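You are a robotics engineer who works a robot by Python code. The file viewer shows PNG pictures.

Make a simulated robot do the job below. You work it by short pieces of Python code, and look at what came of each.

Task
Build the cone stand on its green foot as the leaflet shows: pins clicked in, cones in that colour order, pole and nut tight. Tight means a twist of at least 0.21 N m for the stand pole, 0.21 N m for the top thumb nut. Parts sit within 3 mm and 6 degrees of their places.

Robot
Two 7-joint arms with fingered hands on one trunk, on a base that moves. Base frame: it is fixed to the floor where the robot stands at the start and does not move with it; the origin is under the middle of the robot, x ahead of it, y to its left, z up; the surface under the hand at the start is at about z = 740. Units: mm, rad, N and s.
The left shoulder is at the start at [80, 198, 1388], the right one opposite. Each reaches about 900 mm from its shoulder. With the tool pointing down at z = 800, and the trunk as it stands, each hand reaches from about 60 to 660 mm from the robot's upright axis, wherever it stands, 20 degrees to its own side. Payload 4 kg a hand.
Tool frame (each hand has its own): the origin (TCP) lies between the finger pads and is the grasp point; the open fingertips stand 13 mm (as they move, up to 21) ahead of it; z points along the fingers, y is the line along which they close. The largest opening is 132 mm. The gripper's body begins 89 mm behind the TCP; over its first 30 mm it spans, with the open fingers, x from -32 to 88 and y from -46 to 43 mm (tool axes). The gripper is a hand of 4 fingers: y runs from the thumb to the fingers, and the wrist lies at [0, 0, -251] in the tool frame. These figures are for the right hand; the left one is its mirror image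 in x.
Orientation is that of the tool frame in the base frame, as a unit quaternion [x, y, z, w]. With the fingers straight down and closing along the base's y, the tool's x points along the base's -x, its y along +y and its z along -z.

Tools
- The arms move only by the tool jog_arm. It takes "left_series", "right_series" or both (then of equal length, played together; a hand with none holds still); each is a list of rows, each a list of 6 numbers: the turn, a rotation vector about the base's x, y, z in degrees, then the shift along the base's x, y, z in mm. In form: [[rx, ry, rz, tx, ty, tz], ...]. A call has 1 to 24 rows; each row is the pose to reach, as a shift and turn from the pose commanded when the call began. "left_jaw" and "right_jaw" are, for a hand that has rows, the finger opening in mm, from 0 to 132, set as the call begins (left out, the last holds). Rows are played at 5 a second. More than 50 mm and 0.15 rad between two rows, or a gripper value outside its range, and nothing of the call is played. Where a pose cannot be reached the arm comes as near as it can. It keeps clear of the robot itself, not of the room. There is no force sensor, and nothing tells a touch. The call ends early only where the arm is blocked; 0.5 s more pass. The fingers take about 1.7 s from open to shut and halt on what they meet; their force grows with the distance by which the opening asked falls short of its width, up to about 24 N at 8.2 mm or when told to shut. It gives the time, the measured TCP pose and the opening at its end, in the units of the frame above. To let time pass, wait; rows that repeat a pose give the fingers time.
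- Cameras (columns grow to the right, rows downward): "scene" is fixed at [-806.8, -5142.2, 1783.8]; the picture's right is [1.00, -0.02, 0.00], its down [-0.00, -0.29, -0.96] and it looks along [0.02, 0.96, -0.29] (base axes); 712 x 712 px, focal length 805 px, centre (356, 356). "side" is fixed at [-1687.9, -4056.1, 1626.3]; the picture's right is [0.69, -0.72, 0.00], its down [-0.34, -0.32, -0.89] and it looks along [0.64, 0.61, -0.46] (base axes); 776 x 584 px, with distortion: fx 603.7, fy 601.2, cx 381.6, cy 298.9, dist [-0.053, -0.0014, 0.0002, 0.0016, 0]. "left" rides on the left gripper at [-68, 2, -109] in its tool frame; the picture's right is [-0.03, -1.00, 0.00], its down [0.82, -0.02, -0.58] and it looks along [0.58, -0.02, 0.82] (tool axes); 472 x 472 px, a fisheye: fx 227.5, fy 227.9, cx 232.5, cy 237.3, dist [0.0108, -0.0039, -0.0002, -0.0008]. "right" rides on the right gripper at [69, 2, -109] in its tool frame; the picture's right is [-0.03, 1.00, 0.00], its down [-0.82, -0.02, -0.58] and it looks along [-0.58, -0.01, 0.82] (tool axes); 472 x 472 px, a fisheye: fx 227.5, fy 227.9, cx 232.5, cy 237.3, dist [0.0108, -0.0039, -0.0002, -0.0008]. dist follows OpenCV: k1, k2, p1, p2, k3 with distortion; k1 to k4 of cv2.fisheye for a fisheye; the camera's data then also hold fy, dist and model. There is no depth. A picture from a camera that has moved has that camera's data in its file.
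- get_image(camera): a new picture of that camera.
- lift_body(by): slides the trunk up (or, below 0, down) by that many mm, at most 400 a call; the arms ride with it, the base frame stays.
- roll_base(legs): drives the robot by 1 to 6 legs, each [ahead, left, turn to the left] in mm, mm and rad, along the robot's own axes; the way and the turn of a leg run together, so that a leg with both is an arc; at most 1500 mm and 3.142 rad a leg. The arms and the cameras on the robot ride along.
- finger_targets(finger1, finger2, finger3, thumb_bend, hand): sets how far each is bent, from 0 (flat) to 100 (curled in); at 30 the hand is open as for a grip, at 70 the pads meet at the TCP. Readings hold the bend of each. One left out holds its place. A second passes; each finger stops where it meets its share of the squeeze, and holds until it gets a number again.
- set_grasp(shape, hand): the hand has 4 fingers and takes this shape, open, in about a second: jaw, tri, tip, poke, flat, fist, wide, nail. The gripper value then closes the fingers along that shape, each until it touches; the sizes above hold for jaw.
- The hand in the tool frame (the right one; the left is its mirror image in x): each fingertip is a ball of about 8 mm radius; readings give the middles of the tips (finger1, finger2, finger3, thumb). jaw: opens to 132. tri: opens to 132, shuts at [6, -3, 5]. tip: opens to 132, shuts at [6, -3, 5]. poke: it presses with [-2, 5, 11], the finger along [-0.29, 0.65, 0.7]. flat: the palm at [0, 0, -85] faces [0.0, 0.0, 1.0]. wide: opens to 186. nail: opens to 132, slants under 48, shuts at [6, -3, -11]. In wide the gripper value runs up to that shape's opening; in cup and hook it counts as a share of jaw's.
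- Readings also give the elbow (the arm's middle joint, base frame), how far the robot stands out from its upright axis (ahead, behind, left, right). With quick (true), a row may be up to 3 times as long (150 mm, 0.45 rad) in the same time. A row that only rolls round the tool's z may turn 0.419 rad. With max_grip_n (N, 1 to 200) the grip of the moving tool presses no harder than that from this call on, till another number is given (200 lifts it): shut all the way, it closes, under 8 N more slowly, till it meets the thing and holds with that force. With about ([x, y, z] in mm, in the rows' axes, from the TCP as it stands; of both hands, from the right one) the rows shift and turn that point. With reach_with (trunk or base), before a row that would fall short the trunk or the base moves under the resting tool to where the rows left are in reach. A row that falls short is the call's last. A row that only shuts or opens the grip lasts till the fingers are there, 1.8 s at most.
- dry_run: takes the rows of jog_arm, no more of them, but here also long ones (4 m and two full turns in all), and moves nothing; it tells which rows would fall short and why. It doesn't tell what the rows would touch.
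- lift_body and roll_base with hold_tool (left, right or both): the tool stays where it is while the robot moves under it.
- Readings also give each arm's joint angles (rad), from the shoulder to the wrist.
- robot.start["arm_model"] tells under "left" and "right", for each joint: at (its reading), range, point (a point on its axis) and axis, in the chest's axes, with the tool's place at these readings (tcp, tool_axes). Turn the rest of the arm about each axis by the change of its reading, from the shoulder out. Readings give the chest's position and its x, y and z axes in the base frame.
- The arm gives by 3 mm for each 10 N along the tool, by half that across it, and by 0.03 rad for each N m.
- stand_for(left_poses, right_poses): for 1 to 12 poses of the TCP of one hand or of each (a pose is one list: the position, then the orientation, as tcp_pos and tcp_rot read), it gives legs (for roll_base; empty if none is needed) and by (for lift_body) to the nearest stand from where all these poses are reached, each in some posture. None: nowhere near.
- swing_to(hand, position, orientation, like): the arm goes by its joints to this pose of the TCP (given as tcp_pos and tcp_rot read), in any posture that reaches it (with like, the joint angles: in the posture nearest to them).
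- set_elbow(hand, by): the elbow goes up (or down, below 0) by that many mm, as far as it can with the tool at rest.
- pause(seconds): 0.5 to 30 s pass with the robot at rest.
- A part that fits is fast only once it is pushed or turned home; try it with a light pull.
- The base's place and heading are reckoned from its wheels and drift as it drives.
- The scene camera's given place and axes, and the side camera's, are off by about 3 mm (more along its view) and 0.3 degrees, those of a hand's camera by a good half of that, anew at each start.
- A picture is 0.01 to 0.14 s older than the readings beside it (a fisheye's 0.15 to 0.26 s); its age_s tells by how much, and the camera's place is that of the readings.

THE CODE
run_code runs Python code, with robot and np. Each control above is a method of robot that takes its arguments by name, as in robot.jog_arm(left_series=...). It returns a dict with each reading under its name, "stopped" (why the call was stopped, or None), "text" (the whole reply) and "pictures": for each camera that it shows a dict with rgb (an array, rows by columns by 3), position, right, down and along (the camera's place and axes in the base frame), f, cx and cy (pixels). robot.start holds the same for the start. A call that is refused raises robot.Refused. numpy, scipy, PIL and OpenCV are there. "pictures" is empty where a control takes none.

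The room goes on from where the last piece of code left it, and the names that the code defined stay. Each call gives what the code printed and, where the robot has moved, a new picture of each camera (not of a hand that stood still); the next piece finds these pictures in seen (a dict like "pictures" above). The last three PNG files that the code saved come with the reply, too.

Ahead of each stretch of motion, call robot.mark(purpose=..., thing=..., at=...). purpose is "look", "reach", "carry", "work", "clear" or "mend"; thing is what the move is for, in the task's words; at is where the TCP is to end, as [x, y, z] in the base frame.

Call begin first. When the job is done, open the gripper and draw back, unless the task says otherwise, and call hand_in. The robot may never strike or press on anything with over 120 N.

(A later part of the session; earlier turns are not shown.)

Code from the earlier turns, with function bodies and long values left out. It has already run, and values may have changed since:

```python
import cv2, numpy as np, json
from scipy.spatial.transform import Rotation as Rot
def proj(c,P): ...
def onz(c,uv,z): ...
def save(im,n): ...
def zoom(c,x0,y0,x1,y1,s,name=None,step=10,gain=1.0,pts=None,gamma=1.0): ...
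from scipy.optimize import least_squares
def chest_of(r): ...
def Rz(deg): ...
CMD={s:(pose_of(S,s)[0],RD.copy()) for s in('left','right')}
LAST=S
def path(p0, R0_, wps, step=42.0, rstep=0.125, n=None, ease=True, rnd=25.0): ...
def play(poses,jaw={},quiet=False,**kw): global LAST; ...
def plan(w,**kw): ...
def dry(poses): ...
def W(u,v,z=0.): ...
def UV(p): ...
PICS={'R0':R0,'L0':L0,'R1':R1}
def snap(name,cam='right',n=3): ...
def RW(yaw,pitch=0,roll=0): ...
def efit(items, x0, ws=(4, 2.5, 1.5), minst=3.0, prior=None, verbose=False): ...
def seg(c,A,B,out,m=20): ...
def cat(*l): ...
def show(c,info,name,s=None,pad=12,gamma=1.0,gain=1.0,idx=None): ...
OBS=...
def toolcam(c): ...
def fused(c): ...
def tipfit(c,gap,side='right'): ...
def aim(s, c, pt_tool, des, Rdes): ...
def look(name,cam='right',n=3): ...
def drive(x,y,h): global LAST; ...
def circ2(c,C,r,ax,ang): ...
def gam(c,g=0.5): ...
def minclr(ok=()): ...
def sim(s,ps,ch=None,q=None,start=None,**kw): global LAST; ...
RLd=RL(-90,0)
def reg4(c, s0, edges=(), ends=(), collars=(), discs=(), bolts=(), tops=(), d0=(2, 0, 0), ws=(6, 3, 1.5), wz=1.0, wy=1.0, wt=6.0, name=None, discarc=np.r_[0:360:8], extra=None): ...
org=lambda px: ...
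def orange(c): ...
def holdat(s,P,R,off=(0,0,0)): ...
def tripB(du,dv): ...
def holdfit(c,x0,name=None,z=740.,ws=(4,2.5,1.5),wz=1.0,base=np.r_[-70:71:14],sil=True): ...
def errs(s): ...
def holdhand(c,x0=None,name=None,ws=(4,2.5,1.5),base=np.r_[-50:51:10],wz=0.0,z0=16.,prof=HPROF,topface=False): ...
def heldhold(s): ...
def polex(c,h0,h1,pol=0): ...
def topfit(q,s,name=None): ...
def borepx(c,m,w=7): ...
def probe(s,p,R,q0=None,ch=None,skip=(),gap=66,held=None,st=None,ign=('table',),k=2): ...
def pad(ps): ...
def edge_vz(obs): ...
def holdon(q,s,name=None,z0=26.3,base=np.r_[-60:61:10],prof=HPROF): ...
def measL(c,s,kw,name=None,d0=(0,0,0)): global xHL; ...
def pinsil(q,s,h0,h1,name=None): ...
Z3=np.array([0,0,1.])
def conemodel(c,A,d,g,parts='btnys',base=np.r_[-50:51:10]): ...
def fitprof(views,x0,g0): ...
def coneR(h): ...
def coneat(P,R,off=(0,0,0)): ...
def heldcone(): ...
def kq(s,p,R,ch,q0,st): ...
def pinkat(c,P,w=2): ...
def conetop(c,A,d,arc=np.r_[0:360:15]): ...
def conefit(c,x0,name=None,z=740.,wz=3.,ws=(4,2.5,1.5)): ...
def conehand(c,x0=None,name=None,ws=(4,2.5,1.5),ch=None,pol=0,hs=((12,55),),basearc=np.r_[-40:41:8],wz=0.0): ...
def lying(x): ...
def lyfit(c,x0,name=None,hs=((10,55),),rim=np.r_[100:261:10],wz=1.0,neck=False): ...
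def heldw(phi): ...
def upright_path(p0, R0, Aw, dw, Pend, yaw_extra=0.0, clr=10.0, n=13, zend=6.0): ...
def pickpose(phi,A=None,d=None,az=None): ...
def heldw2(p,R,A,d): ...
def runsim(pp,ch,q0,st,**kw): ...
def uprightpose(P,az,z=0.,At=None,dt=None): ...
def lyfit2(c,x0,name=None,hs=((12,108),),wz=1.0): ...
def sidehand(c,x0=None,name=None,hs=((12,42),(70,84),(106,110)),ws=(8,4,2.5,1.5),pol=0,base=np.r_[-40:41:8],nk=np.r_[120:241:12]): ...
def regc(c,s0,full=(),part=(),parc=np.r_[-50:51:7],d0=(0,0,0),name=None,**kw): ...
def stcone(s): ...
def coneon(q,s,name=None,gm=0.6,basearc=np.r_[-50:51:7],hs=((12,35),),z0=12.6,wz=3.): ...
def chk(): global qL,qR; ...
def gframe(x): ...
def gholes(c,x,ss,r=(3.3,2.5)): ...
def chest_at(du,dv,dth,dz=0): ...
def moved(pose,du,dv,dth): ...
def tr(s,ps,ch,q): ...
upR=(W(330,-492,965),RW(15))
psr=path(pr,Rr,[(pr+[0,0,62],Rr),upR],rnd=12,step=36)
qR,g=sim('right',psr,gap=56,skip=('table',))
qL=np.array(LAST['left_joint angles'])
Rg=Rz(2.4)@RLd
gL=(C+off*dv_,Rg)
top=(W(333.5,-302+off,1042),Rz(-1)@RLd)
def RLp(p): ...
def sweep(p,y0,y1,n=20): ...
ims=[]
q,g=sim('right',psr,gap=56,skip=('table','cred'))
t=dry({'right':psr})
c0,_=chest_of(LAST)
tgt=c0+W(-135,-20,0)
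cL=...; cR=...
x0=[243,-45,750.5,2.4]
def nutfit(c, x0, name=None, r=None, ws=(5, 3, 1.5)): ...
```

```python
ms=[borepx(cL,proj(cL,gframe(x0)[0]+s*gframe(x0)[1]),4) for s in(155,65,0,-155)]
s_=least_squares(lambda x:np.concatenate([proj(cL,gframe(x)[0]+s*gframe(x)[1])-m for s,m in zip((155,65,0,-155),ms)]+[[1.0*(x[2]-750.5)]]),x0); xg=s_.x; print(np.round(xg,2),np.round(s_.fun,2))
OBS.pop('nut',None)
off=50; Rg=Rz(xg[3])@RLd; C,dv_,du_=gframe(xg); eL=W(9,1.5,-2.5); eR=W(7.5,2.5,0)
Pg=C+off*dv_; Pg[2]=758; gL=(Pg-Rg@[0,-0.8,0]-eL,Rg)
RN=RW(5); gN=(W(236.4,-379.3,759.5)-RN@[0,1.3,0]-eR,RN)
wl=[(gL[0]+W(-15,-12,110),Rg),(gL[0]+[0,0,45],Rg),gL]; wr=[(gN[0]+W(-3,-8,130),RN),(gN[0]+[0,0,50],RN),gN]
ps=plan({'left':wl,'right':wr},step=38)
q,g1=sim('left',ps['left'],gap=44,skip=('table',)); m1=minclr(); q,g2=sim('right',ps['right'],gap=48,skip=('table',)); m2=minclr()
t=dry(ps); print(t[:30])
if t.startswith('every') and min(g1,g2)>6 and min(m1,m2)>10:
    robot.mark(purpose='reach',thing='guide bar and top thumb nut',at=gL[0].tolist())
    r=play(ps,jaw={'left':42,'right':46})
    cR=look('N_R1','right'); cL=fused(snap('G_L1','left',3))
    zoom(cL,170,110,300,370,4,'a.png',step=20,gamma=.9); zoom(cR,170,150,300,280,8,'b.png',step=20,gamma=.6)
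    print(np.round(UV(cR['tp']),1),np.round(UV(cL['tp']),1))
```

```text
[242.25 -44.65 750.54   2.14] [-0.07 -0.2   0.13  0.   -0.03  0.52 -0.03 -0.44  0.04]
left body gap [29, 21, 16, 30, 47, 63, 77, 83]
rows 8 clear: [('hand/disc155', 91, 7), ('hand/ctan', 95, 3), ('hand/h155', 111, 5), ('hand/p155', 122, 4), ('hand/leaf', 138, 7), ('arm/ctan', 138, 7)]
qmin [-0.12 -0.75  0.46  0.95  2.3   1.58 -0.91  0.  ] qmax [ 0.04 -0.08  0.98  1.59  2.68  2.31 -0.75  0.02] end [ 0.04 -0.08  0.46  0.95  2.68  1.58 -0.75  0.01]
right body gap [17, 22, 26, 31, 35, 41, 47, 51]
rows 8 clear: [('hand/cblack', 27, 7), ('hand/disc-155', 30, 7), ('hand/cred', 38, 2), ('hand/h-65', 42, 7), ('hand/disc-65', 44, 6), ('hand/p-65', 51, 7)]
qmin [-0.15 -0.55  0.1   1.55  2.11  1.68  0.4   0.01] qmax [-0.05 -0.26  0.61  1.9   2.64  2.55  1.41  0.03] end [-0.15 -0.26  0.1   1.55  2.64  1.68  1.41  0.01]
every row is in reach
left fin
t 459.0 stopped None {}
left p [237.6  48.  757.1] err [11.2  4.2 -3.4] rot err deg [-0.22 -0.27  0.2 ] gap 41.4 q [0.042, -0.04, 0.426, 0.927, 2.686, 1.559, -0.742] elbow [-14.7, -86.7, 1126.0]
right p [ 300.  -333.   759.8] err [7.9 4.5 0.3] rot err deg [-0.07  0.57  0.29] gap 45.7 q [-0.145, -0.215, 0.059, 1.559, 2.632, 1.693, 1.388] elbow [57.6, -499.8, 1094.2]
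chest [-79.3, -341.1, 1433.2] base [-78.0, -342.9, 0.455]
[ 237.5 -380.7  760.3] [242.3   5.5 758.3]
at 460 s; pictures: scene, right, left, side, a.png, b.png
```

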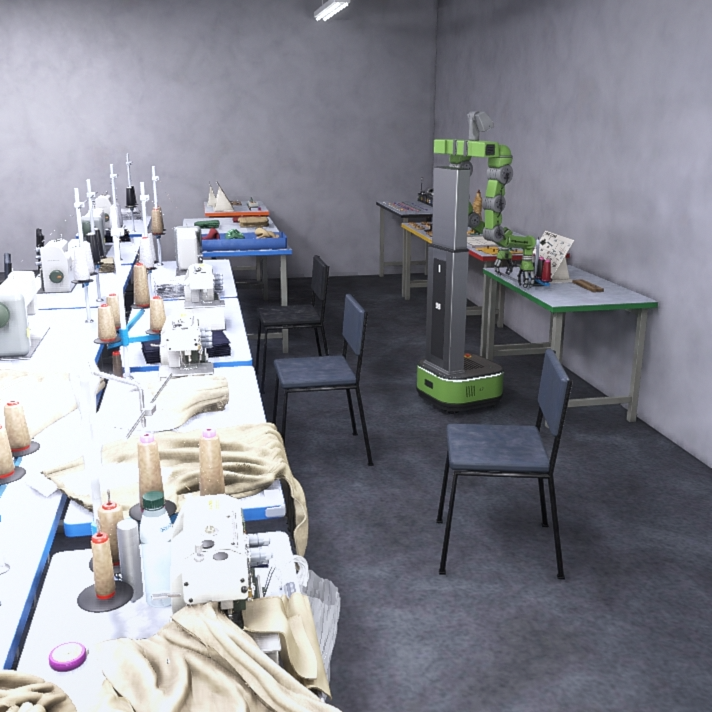

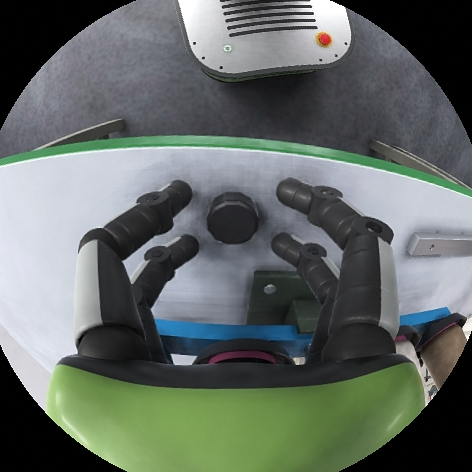

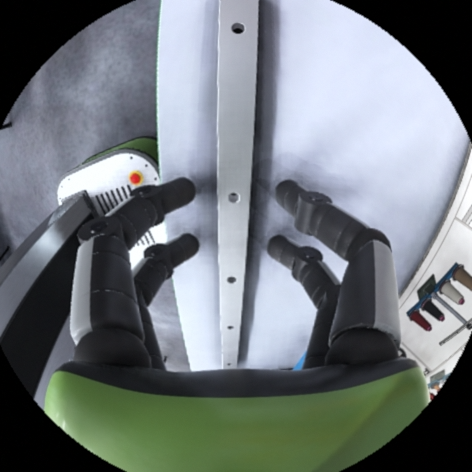

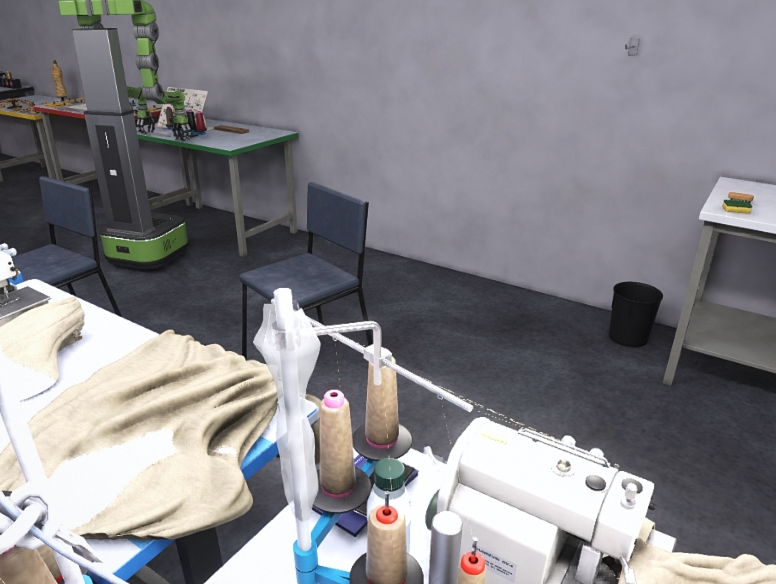

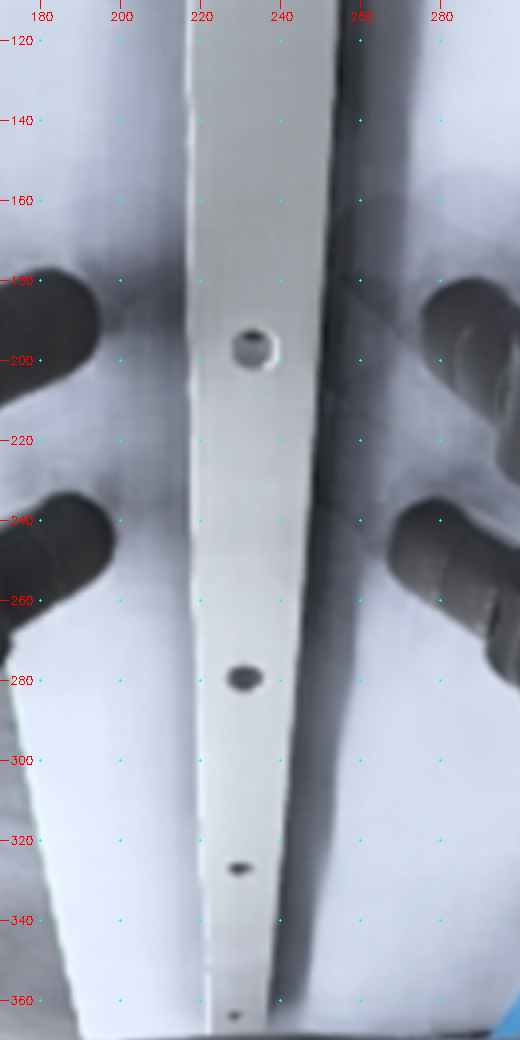

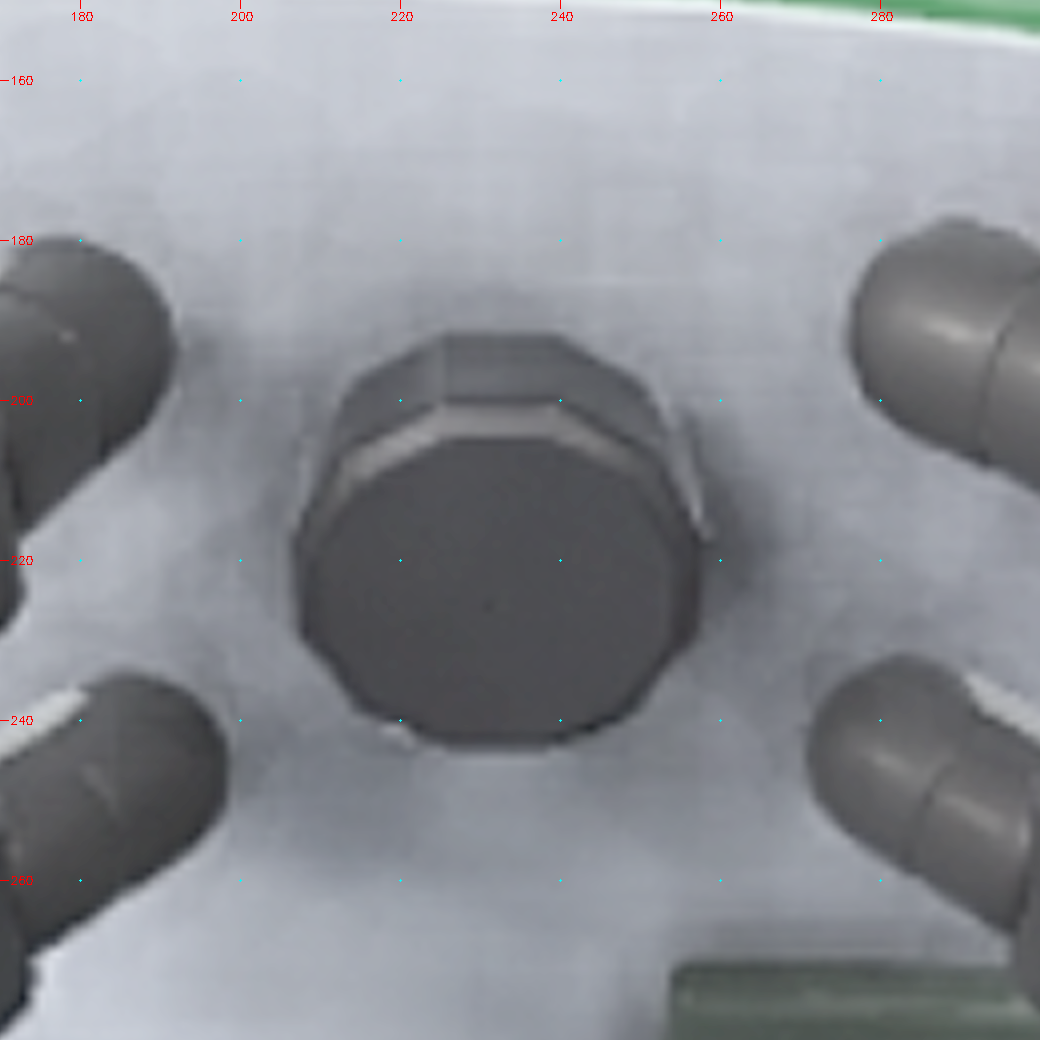

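```python
def nutedges(c,P,R,z,ph,ks,Rm=np.eye(3),m=4):
    out=[]
    for k in ks:
        a0,a1=np.radians(ph+30*k-15),np.radians(ph+30*k+15); e=lambda a:Rm@W(np.cos(a),np.sin(a),0)
        A=P+R*e(a0)+z*Rm[:,2]; B=P+R*e(a1)+z*Rm[:,2]; out.append(seg(c,A+(B-A)*.15,B+(A-B)*.15,e((a0+a1)/2),m))
    return cat(*out)
g=gam(cR,.6)
# x: u,v,R,zb,zs,zt,Rt,phase
it=[(g,lambda x:nutedges(g,W(x[0],x[1],0),x[2],x[3],x[7],(5,6,7)),None,1),(g,lambda x:nutedges(g,W(x[0],x[1],0),x[2],x[4],x[7],(5,6,7)),None,-1),
    (g,lambda x:nutedges(g,W(x[0],x[1],0),x[6],x[5],x[7],(5,6,7)),None,1),(g,lambda x:nutedges(g,W(x[0],x[1],0),x[2],x[4],x[7],(3,9,2,10)),None,1),
    (g,lambda x:nutedges(g,W(x[0],x[1],0),x[6],x[5],x[7],(11,0,1)),None,1)]
for zt in(758,761,764,767):
    P=UV(onz(cR,(231,225.6),zt)); R=14.5*(870-zt)/110
    x,i=efit(it,[P[0],P[1],R,zt-13,zt-1.5,zt,R-1.3,4],ws=(2,1.5,1),minst=1,prior=lambda x:[20*(x[5]-zt)]); print(np.round(x,2),round(i['rms'],2),i['n'],'in R0',np.round(proj(fused(PICS['N_R0']),W(x[0],x[1],zt)),2))
show(g,i,'a.png')
zoom(PICS['N_R0'],236,135,268,167,24,'b.png',gamma=.6,step=4)
ss=(155,65,0,-65,-155)
ms=[borepx(cL,m,5) for m in((237.5,28),(233,197),(231.2,279.3),(230,327),(228.7,364))]; print(np.round(ms,2))
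xg,i=efit([(cL,lambda x:gholes(cL,x,(155,0,-65),(x[4],x[5])),None,1),(cL,lambda x:cat(*[seg(cL,gframe(x)[0]+sg*x[6]*gframe(x)[2]+a*gframe(x)[1],gframe(x)[0]+sg*x[6]*gframe(x)[2]+b*gframe(x)[1],sg*gframe(x)[2],30) for sg,a,b in((1,-100,160),)]),None,-1)],
   list(least_squares(lambda x:np.concatenate([proj(cL,gframe(x)[0]+s*gframe(x)[1])-m for s,m in zip(ss,ms)]),x0).x)+[3.3,2.5,9],ws=(2,1.5)); print(np.round(xg,2),i['rms'],i['n'])
cc=fused(PICS['N_R1']); zoom(cc,400,222,472,268,14,'c.png',pts=proj(cc,[gframe(xg)[0]-180*gframe(xg)[1]+a*9*gframe(xg)[2]+[0,0,dz] for a in(1,-1) for dz in(0,-10)]+[gframe(xg)[0]-155*gframe(xg)[1]]))
```

```text
[ 239.14 -380.43   15.29  742.96  756.36  758.     13.9     3.49] 0.25 [12, 12, 12, 16, 12] in R0 [250.51 153.69]
[ 237.28 -380.55   14.88  746.36  759.41  761.     13.52    3.49] 0.25 [12, 12, 12, 16, 12] in R0 [251.3  153.08]
[ 235.43 -380.68   14.47  749.76  762.45  764.     13.15    3.48] 0.25 [12, 12, 12, 16, 12] in R0 [252.1  152.46]
[ 233.58 -380.8    14.06  753.17  765.5   767.     12.78    3.49] 0.25 [12, 12, 12, 16, 12] in R0 [252.93 151.82]
[[237.  30.]
 [233. 194.]
 [231. 279.]
 [230. 327.]
 [228. 364.]]
[244.65 -46.07 751.38   2.61   3.17   2.89   9.25] 0.18846889164660752 [36, 30]
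at 460 s; pictures: a.png, b.png, c.png
```

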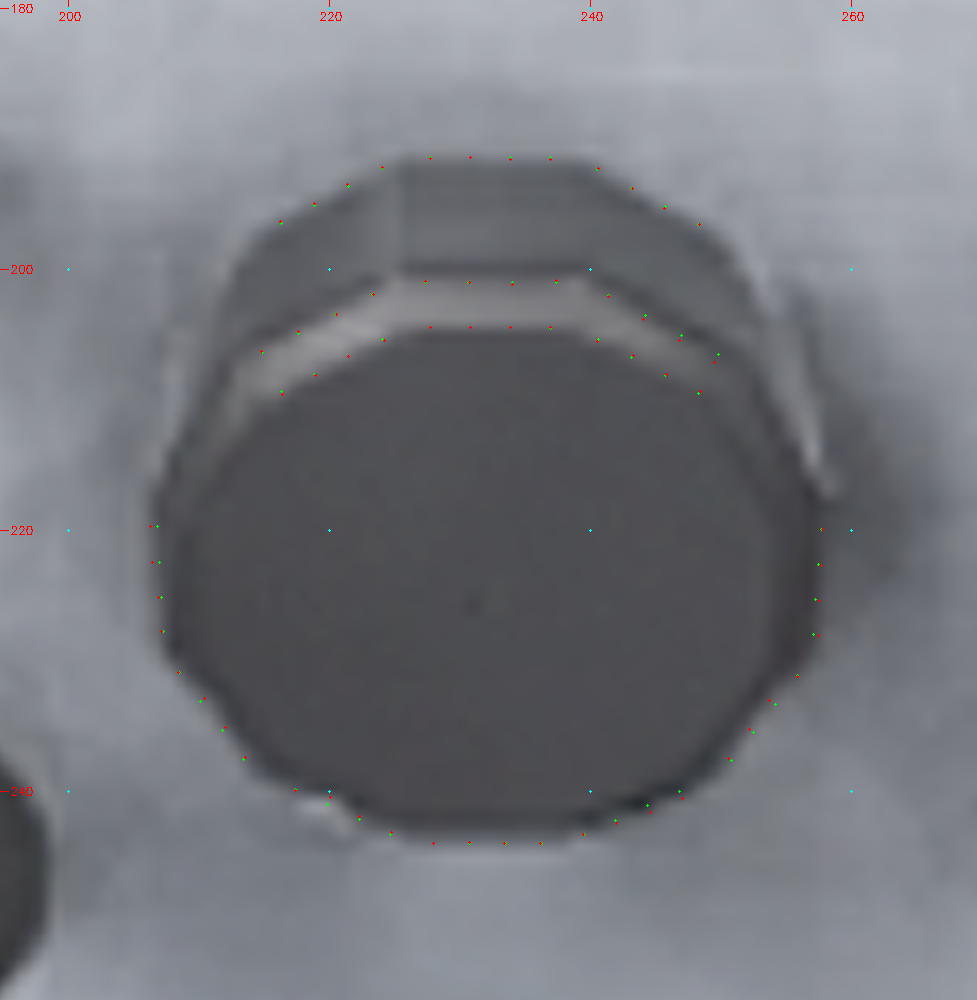

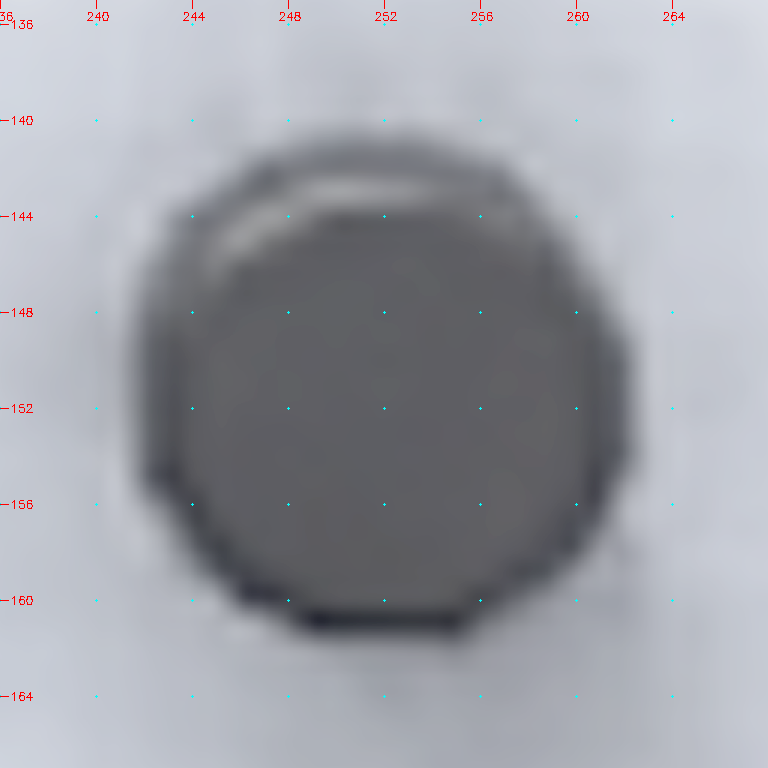

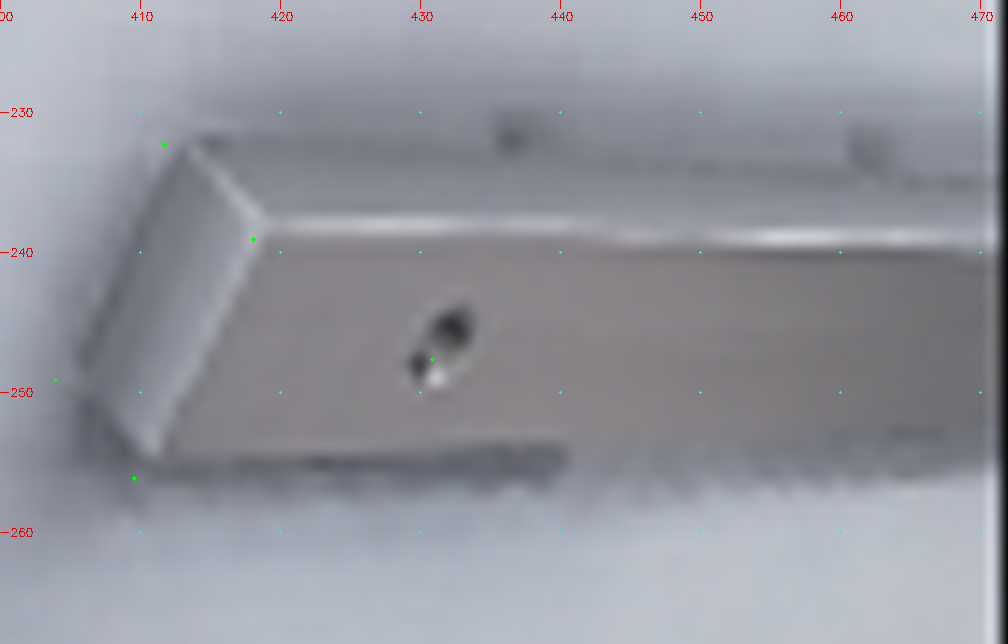

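```python
cc=fused(PICS['N_R1'])
def endbox(x):
    C,dv,du=gframe([x[0],x[1],x[2],2.4]); return [C+a*x[4]/2*du+[0,0,dz] for a,dz in((-1,0),(1,0),(-1,-x[3]),(1,-x[3]))]
obs=np.array([(418.7,237.8),(410.9,254.6),(413.2,231.9),(405.3,249.3)])
for zb in(739,740,741):
    s_=least_squares(lambda x:np.r_[(proj(cc,endbox(x))-obs).ravel(),10*(x[2]-x[3]-zb)],[252,-224,750,10,18]); print(np.round(s_.x,2),np.round(s_.fun,2))
zoom(cL,226,18,250,40,30,'a.png',step=4); zoom(cL,222,186,246,208,30,'b.png',step=4)
print(LAST['left_fingertips'],LAST['right_fingertips'])
# table height in the left camera: shadow-free check with the table's front edge
o=tipfit(PICS['G_L1'],41.4,'left'); print(np.round(o,2).tolist())
o=tipfit(PICS['N_R1'],45.7,'right'); print(np.round(o,2).tolist())
```

```text
[ 253.95 -220.9   747.81    8.81   18.41] [ 0.15  0.01 -0.5   0.26  0.17  0.14  0.18 -0.44 -0.  ]
[ 253.31 -222.15  748.74    8.74   18.27] [ 0.15  0.01 -0.5   0.26  0.17  0.14  0.18 -0.44  0.  ]
[ 252.67 -223.41  749.67    8.67   18.13] [ 0.15  0.01 -0.5   0.26  0.17  0.14  0.18 -0.44 -0.  ]
[[-18.5, 28.2, 6.7], [18.3, 29.0, 4.9], [17.5, -29.4, 4.8], [-17.9, -29.2, 6.0]] [[18.1, 31.0, 4.7], [-17.7, 31.4, 5.1], [-17.8, -30.9, 5.1], [17.7, -30.8, 4.4]]
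[[19.58, 28.82, 7.75, 0.17], [19.92, -30.59, 8.29, 0.24], [-17.61, 28.82, 7.81, 0.13], [-17.62, -30.79, 8.07, 0.42]]
[[17.95, 32.62, 7.96, 0.25], [18.2, -29.81, 8.01, 0.19], [-18.48, 32.1, 7.93, 0.19], [-18.54, -29.85, 8.04, 0.15]]
at 460 s; pictures: a.png, b.png
```

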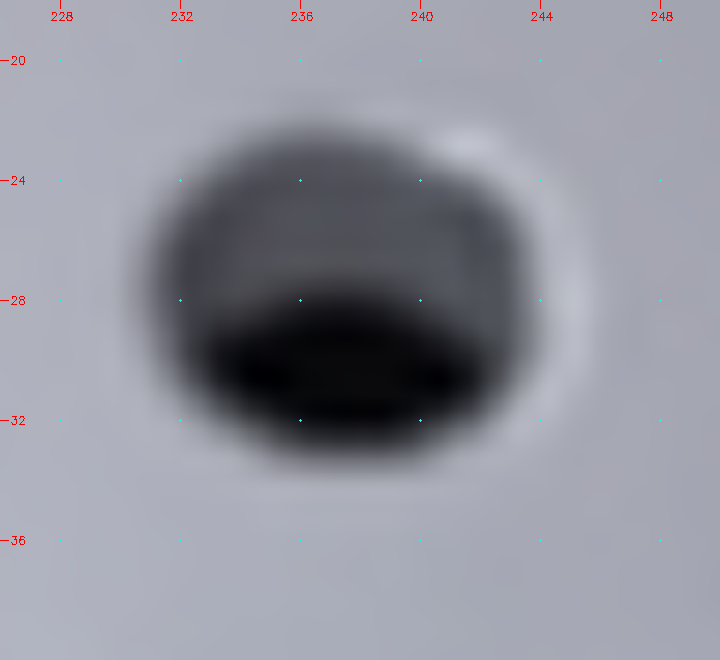

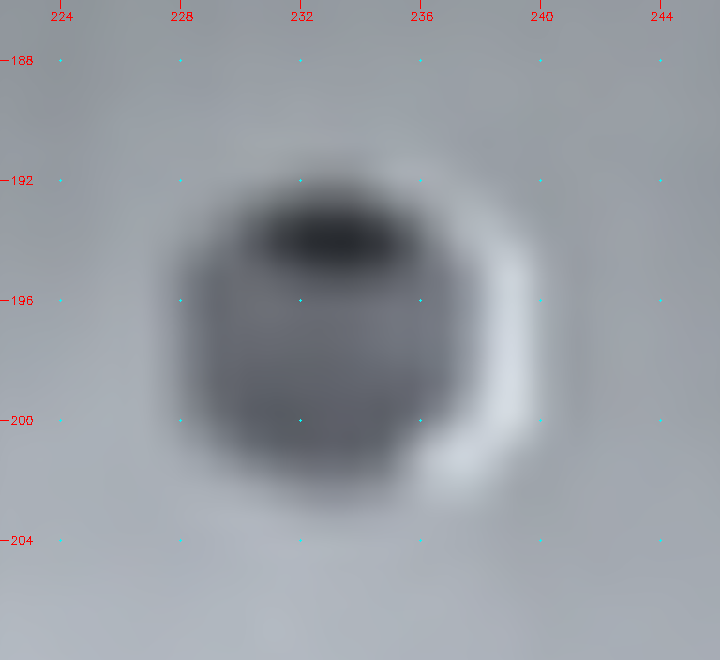

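```python
C,dv_,du_=gframe(xg); Rg=Rz(xg[3])@RLd
Pg=C+50*dv_   # top face point between the pads
g1=aim('left',cL,np.array([1.0,-0.9,2.7]),Pg,Rg)
g2=aim('right',cR,np.array([-0.2,1.3,-3.0]),W(235.8,-380.65,763.3),RW(3.5))
print(np.round(UV(g1[0]-CMD['left'][0]),1),np.round(UV(g2[0]-CMD['right'][0]),1))
r=play({'left':[g1],'right':[g2]})
def guidehand(c,x0,name=None,ss=(155,0,-65),ws=(3,2,1.5),edge=True):
    # guide bar in the tool frame of the left hand: centre-hole top (x,y,z), yaw, pitch (deg)
    g=toolcam(c)
    def fr(x):
        Q=Rot.from_euler('zy',[x[3],x[4]],degrees=True).as_matrix(); return np.array(x[:3]),-Q[:,0],Q[:,1],-Q[:,2]
    def hs(x):
        C,dv,du,n=fr(x); return cat(*[circ2(g,C+s*dv,3.2 if s==0 else 2.85,n,np.r_[0:360:30]) for s in ss])
    def ed(x):
        C,dv,du,n=fr(x); return cat(seg(g,C+9.25*du+85*dv,C+9.25*du+170*dv,du,16),seg(g,C+9.25*du-110*dv,C+9.25*du+12*dv,du,16))
    it=[(g,hs,None,1)]
    x,i=efit(it,x0,ws=ws); print('guide in tool',np.round(x,2).tolist(),round(i['rms'],2),i['n'])
    if name: show(g,i,name,pad=22,s=3.2)
    C,dv,du,n=fr(x); return c['tp']+c['tR']@C,c['tR']@dv,x
xh0=guidehand(cL,[51,-1,7,0,0])[2]
cL=fused(snap('G_L2','left',2)); xh=guidehand(cL,[51,-1,3,0,0])[2]; print(LAST['left_fingertips'])
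if xh[2]<4.3:
    r=play({'left':[g1],'right':[g2]},jaw={'left':0,'right':0}); print(r['left_fingertips'],r['right_fingertips'])
    cL=fused(snap('G_L3','left',3)); cR=fused(snap('N_R3','right',3)); xh=guidehand(cL,xh,'a.png')[2]; zoom(cR,170,150,300,280,7,'b.png',step=20,gamma=.6)
```

```text
[-0.8 -0.7 -4.2] [-1.8 -1.3  0. ]
t 460.4 stopped None {}
left p [236.2  46.8 755.1] err [10.5  3.9 -1.2] rot err deg [-0.19 -0.49 -0.07] gap 41.8 q [0.037, -0.035, 0.417, 0.92, 2.691, 1.545, -0.733] elbow [-15.0, -88.2, 1122.8]
right p [ 299.7 -335.2  759.5] err [ 9.2  3.9 -0. ] rot err deg [0.17 0.44 0.44] gap 45.7 q [-0.143, -0.225, 0.058, 1.569, 2.637, 1.674, 1.424] elbow [55.2, -504.6, 1096.7]
chest [-79.6, -341.4, 1433.2] base [-78.1, -342.9, 0.455]
guide in tool [51.77, -0.24, 7.07, -0.27, -0.37] 0.18 [36]
guide in tool [50.44, -0.63, 3.79, -0.27, -0.23] 0.31 [36]
[[-18.2, 28.8, 5.1], [18.3, 29.0, 4.9], [17.5, -29.4, 4.8], [-17.9, -29.2, 6.0]]
t 462.3 stopped None {}
left p [236.4  46.9 753.6] err [10.7  4.  -2.7] rot err deg [-0.19 -0.49 -0.07] gap 13.2 q [0.038, -0.035, 0.415, 0.918, 2.691, 1.541, -0.731] elbow [-15.0, -88.2, 1122.8]
right p [ 299.3 -335.2  760. ] err [8.8 3.9 0.5] rot err deg [0.05 0.43 0.44] gap 3.4 q [-0.143, -0.227, 0.059, 1.573, 2.635, 1.677, 1.424] elbow [51.6, -502.9, 1101.2]
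chest [-79.4, -341.2, 1433.2] base [-78.0, -342.9, 0.455]
[[-18.3, 16.1, 5.3], [18.1, 14.7, 5.8], [18.1, -13.1, 4.7], [-19.3, -11.4, 4.1]] [[17.4, 5.6, 3.3], [-18.2, 8.5, 3.5], [-17.8, -6.6, 3.6], [19.5, -6.9, 3.9]]
guide in tool [50.55, 0.18, 2.9, -0.6, -0.35] 0.35 [27]
at 462 s; pictures: scene, right, left, side, a.png, b.png
```

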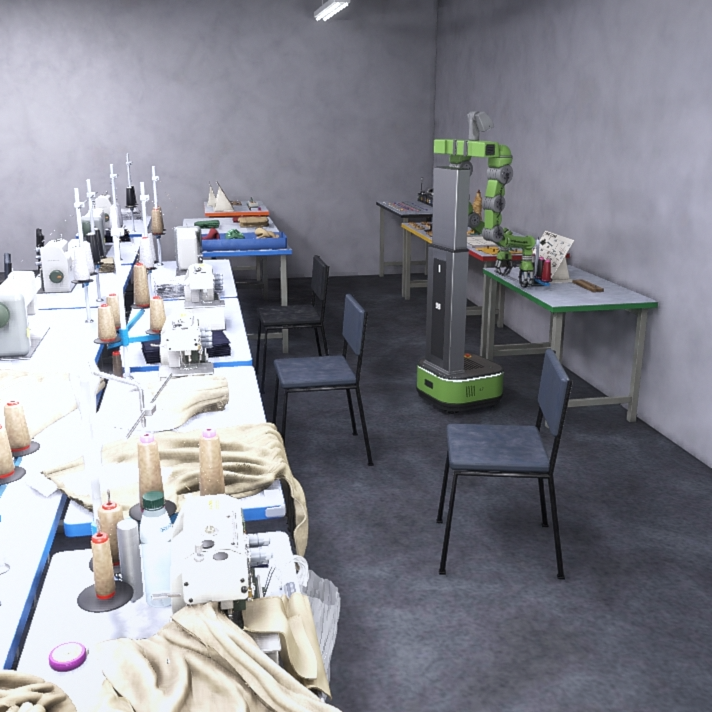

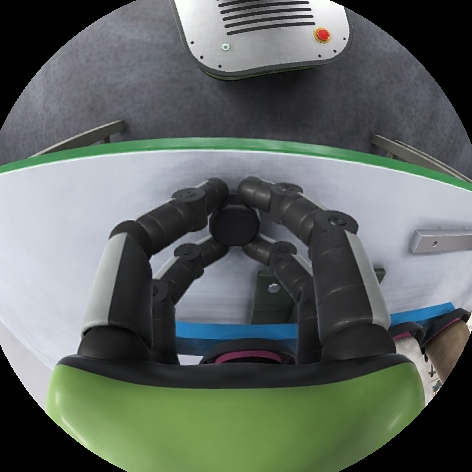

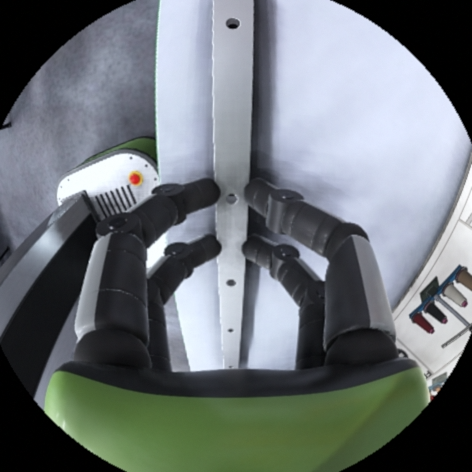

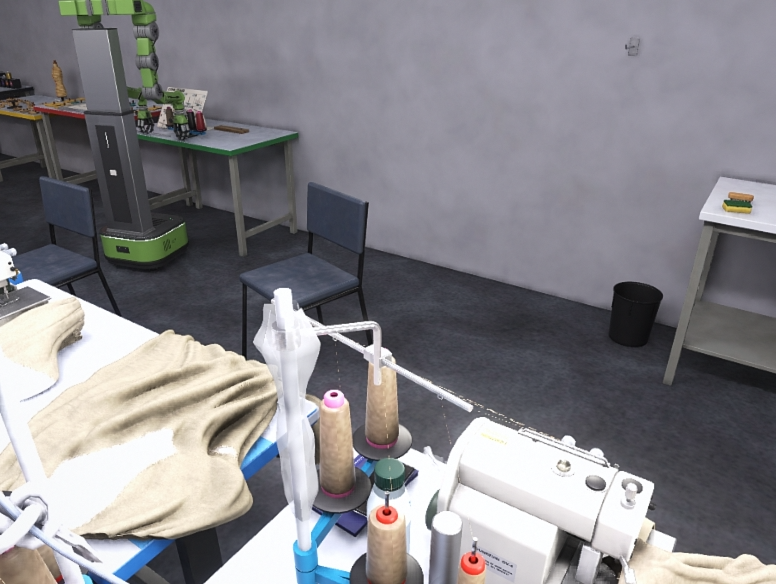

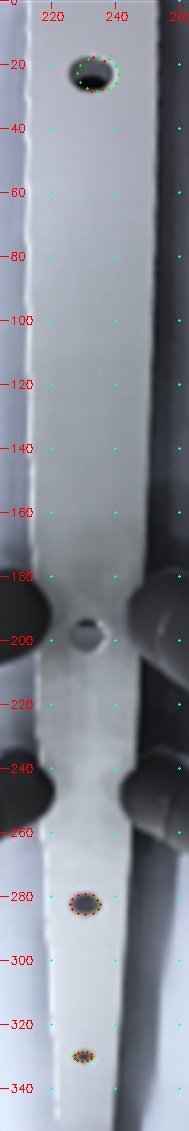

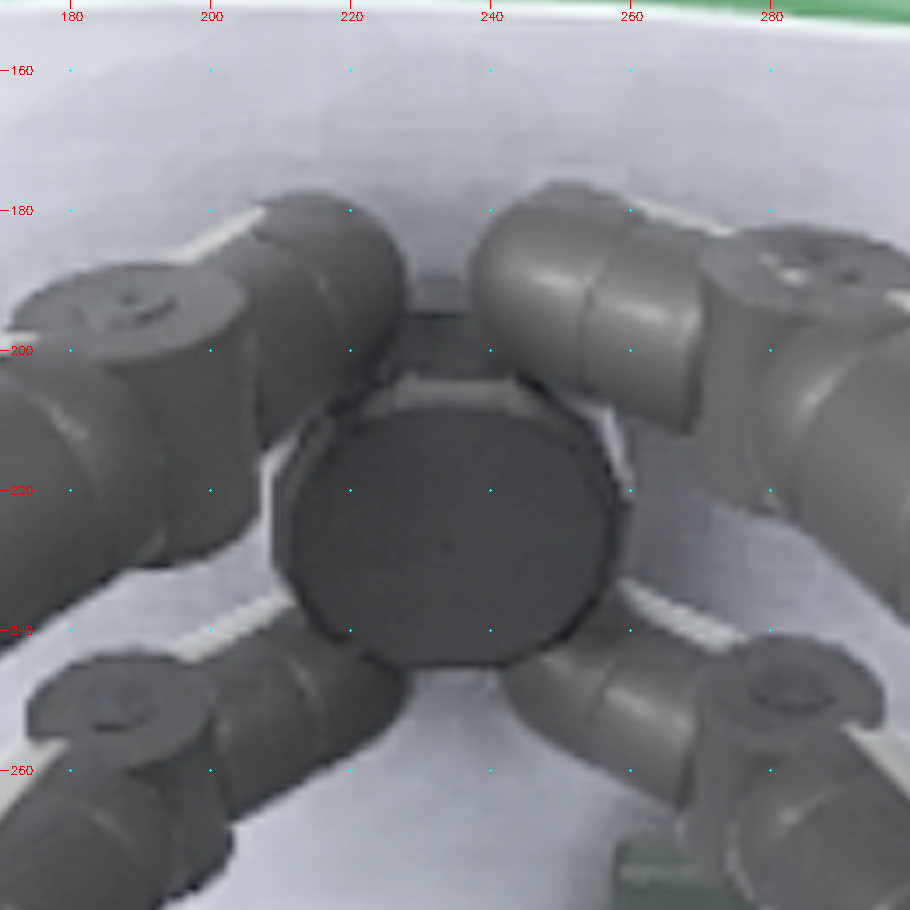

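```python
robot.mark(purpose='carry',thing='guide bar',at=W(333.5,-252,1050).tolist())
pl,Rl=CMD['left']; pr,Rr=CMD['right']
r=play({'left':[(pl+[0,0,5],Rl),(pl+[0,0,13],Rl)],'right':[(pr+[0,0,5],Rr),(pr+[0,0,13],Rr)]})
cL=look('G_L4','left'); cR=fused(snap('N_R4','right',3))
xh=guidehand(cL,[50.5,0,3,-0.1,0],'a.png',ws=(4,3,2,1.5))[2]; print(LAST['left_fingertips'],LAST['right_fingertips'])
save(np.hstack([zoom(PICS[k],185,165,285,275,7,step=20,gamma=.6) for k in('N_R3','N_R4')]),'b.png')
```

```text
t 463.2 stopped None {}
left p [236.4  46.2 767. ] err [10.7  3.3 -2.3] rot err deg [-0.1  -0.56 -0.07] gap 13.2 q [0.037, -0.07, 0.456, 0.958, 2.667, 1.597, -0.75] elbow [-21.7, -88.1, 1126.1]
right p [ 297.7 -335.   773.1] err [7.2 4.1 0.6] rot err deg [0.17 0.44 0.44] gap 1.9 q [-0.143, -0.248, 0.08, 1.613, 2.611, 1.731, 1.4] elbow [51.8, -504.7, 1098.5]
chest [-79.5, -341.3, 1433.2] base [-78.1, -342.9, 0.455]
guide in tool [50.64, 0.15, 3.25, -1.05, -0.52] 0.43 [36]
[[-18.3, 16.1, 5.3], [18.1, 14.7, 5.8], [18.1, -13.1, 4.7], [-19.3, -11.4, 4.1]] [[18.2, 2.9, 3.5], [-18.1, 0.6, 1.4], [-18.1, -4.8, 3.1], [21.4, -2.5, 3.2]]
at 464 s; pictures: scene, right, left, side, a.png, b.png
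```

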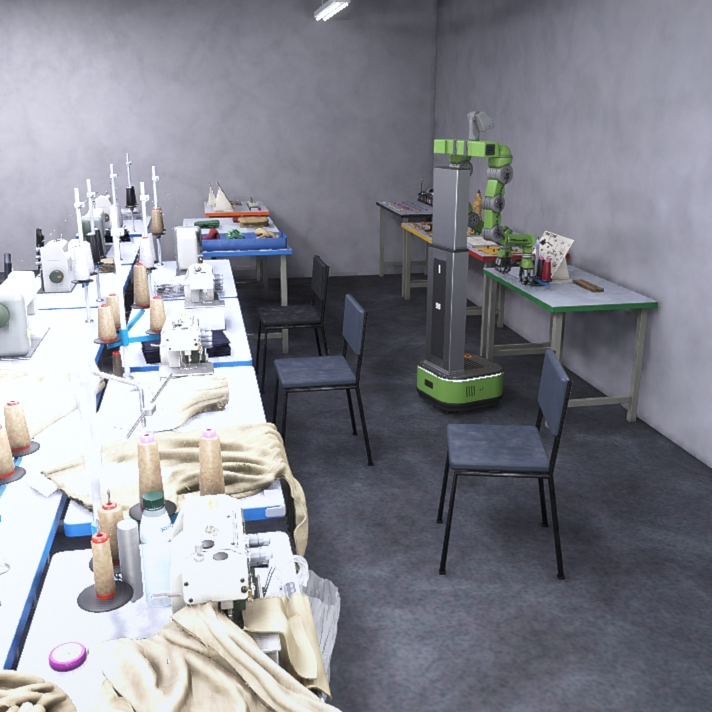

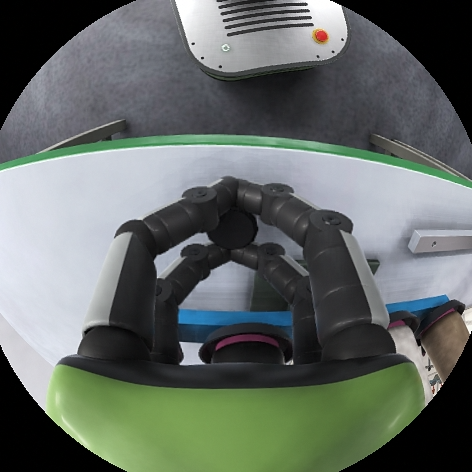

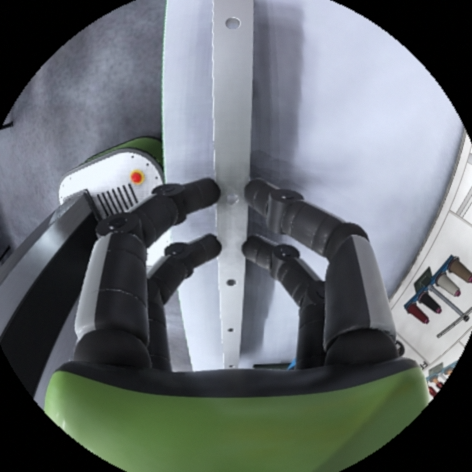

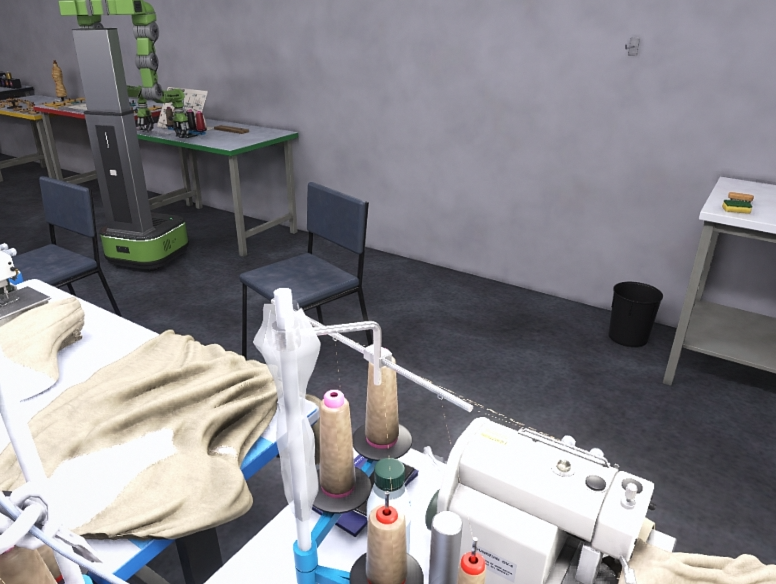

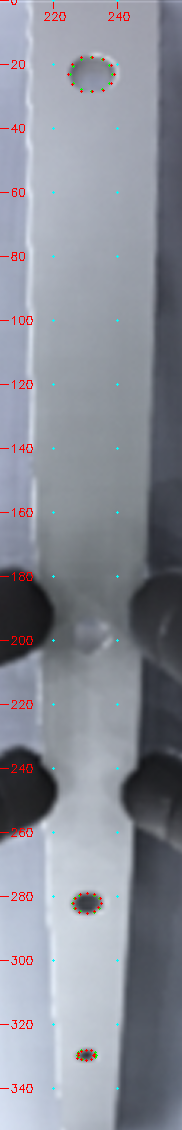

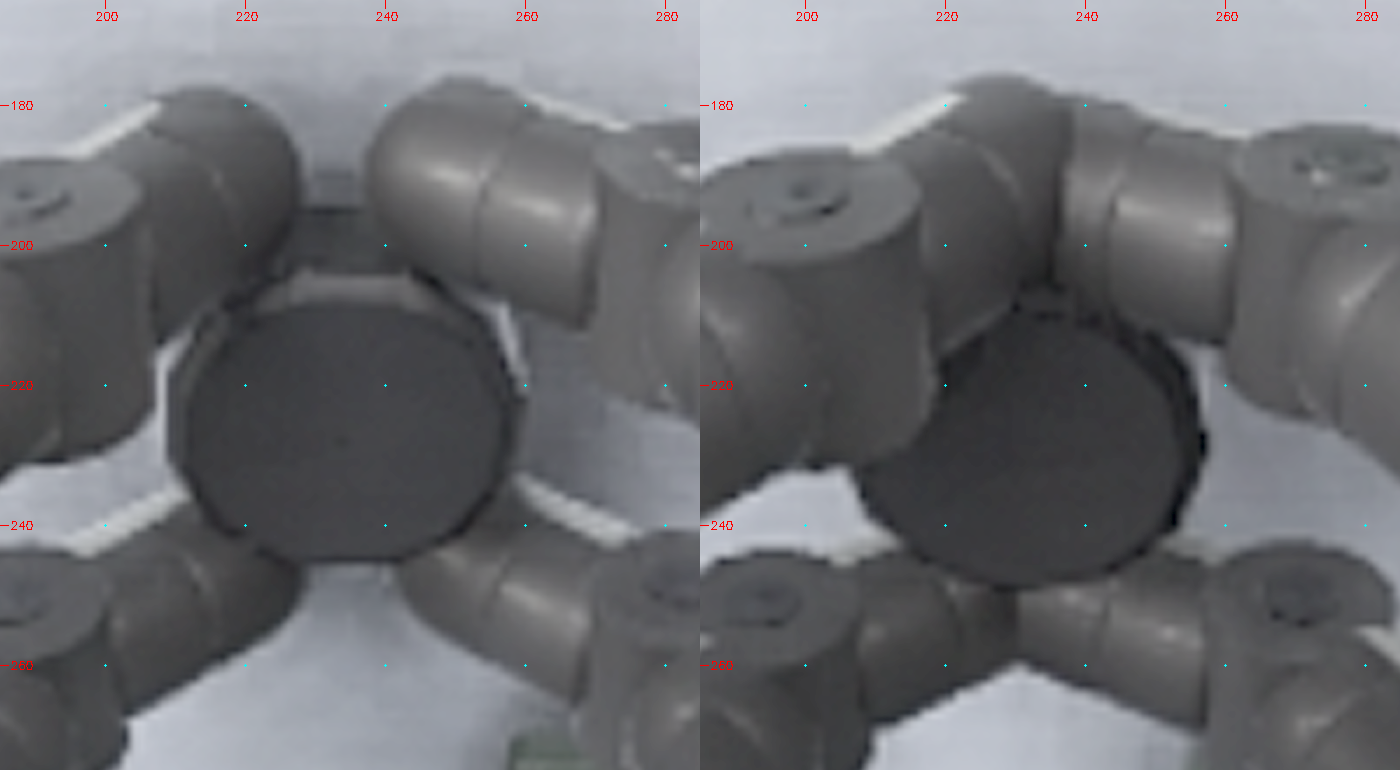

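```python
r=robot.pause(seconds=1.5); LAST=r; r['cmd']=dict(CMD)
cL=fused(snap('G_L5','left',3)); cR=fused(snap('N_R5','right',3)); print(LAST['right_fingertips'],LAST['right_finger_gap'],LAST['right_bend'])
xh=guidehand(cL,xh)[2]
save(np.hstack([zoom(PICS[k],195,185,275,265,8,step=10,gamma=.5) for k in('N_R4','N_R5')]),'b.png')
```

```text
[[18.3, 3.6, 5.4], [-18.4, 1.4, 1.8], [-17.9, -3.1, 4.2], [21.7, -2.3, 3.5]] 0.2 [72.0, 73.0, 72.0, 70.0]
guide in tool [50.65, 0.16, 3.26, -1.1, -0.54] 0.43 [36]
at 465 s; pictures: scene, side, b.png
```

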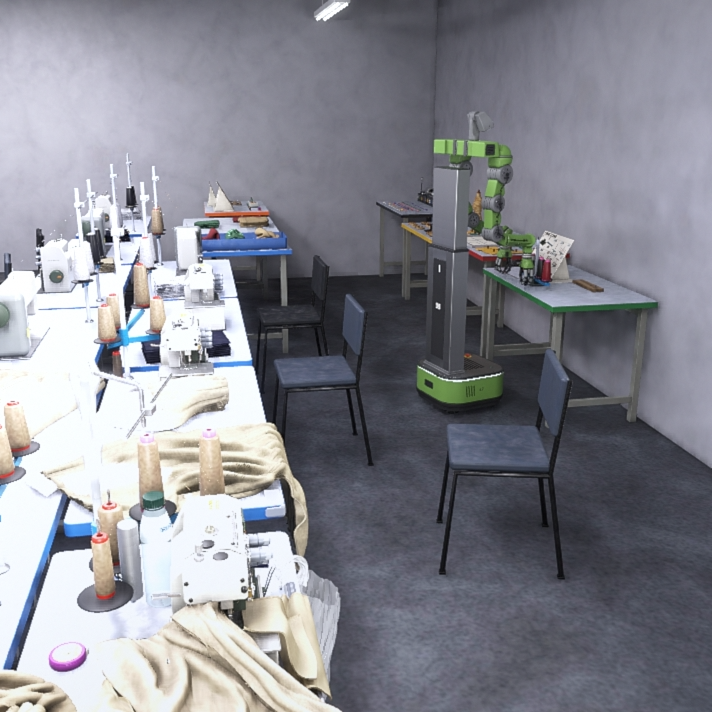

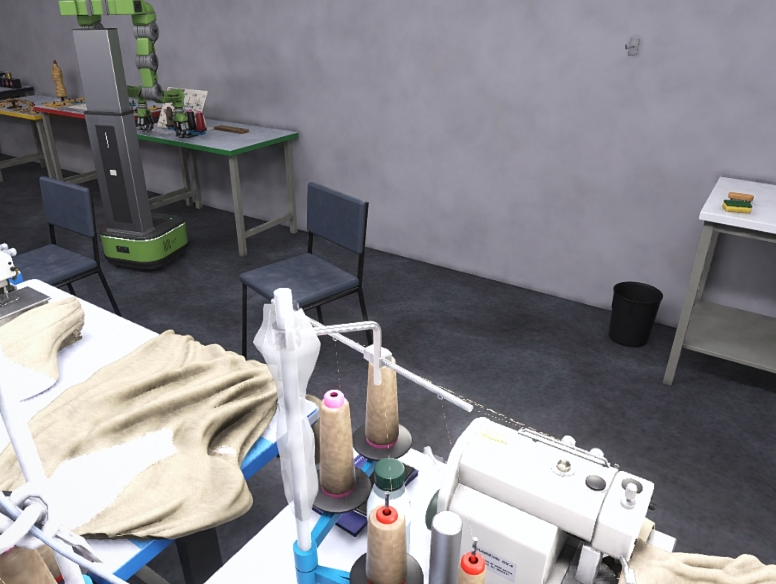

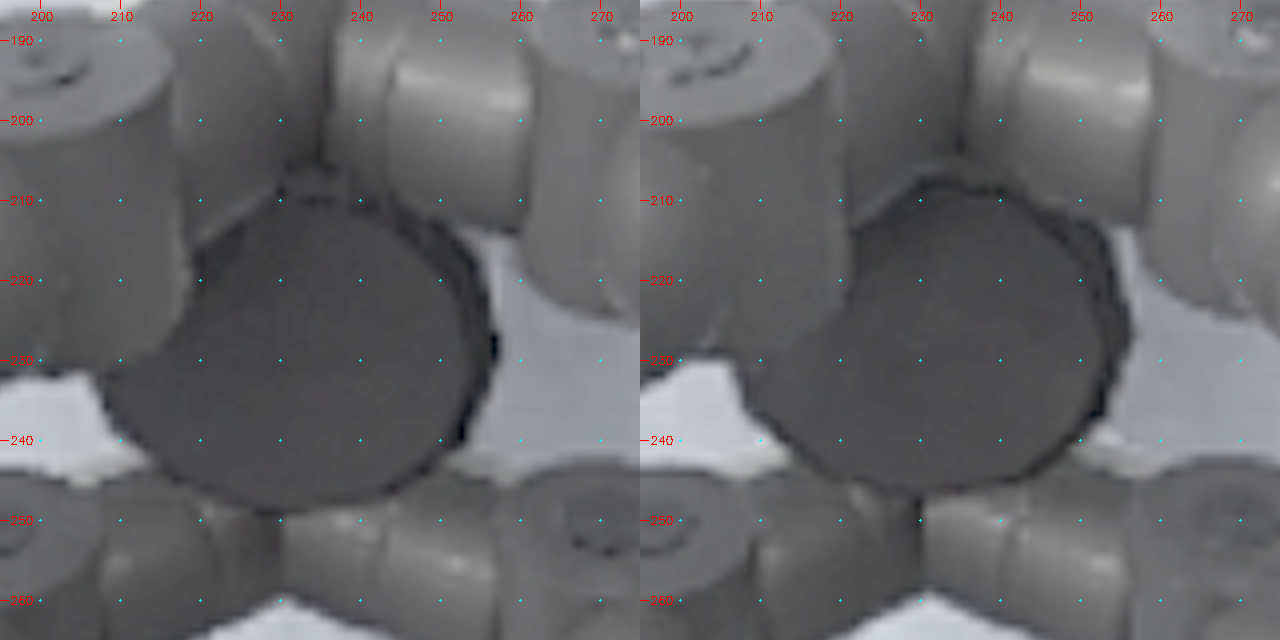

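```python
robot.mark(purpose='mend',thing='top thumb nut',at=pr.tolist())
r=play({'right':[(pr+[0,0,4],Rr),(pr+[0,0,-0.3],Rr)]})
r=play({'right':[CMD['right']]},jaw={'right':20})
cR=fused(snap('N_R6','right',3))
r=play({'right':[CMD['right']]},jaw={'right':3}); print(r['right_fingertips'],r['right_bend'])
cR=look('N_R7','right'); print(LAST['right_fingertips'],LAST['right_finger_gap'])
save(np.hstack([zoom(PICS[k],185,165,285,275,7,step=20,gamma=.55) for k in('N_R6','N_R7')]),'b.png')
```

```text
t 466.2 stopped None {}
right p [ 299.5 -333.9  759. ] err [ 9.   5.2 -0.2] rot err deg [0.05 0.43 0.44] gap 0.2 q [-0.145, -0.223, 0.059, 1.567, 2.635, 1.674, 1.426] elbow [55.0, -503.2, 1098.5]
chest [-79.2, -341.0, 1433.2] base [-78.0, -342.9, 0.455]
t 467.5 stopped None {}
right p [ 298.8 -333.7  759.2] err [ 8.3  5.4 -0. ] rot err deg [0.05 0.43 0.44] gap 20.8 q [-0.145, -0.227, 0.061, 1.569, 2.634, 1.677, 1.424] elbow [55.0, -503.2, 1098.5]
chest [-79.3, -341.0, 1433.2] base [-78.1, -342.9, 0.455]
t 468.2 stopped None {}
right p [ 298.7 -333.8  758.9] err [ 8.2  5.3 -0.3] rot err deg [0.05 0.43 0.44] gap 11.4 q [-0.143, -0.225, 0.061, 1.569, 2.635, 1.676, 1.424] elbow [55.0, -503.2, 1098.5]
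chest [-79.2, -341.0, 1433.2] base [-78.0, -342.9, 0.455]
[[18.6, 1.9, -0.1], [-18.0, 4.2, 0.8], [-17.6, -3.4, 0.3], [20.3, -7.6, 2.5]] [74.0, 73.0, 73.0, 67.0]
[[17.7, 6.8, 3.7], [-18.8, 7.7, 3.8], [-16.9, -4.8, 2.2], [19.5, -8.7, 3.7]] 5.4
at 469 s; pictures: scene, right, side, b.png
```

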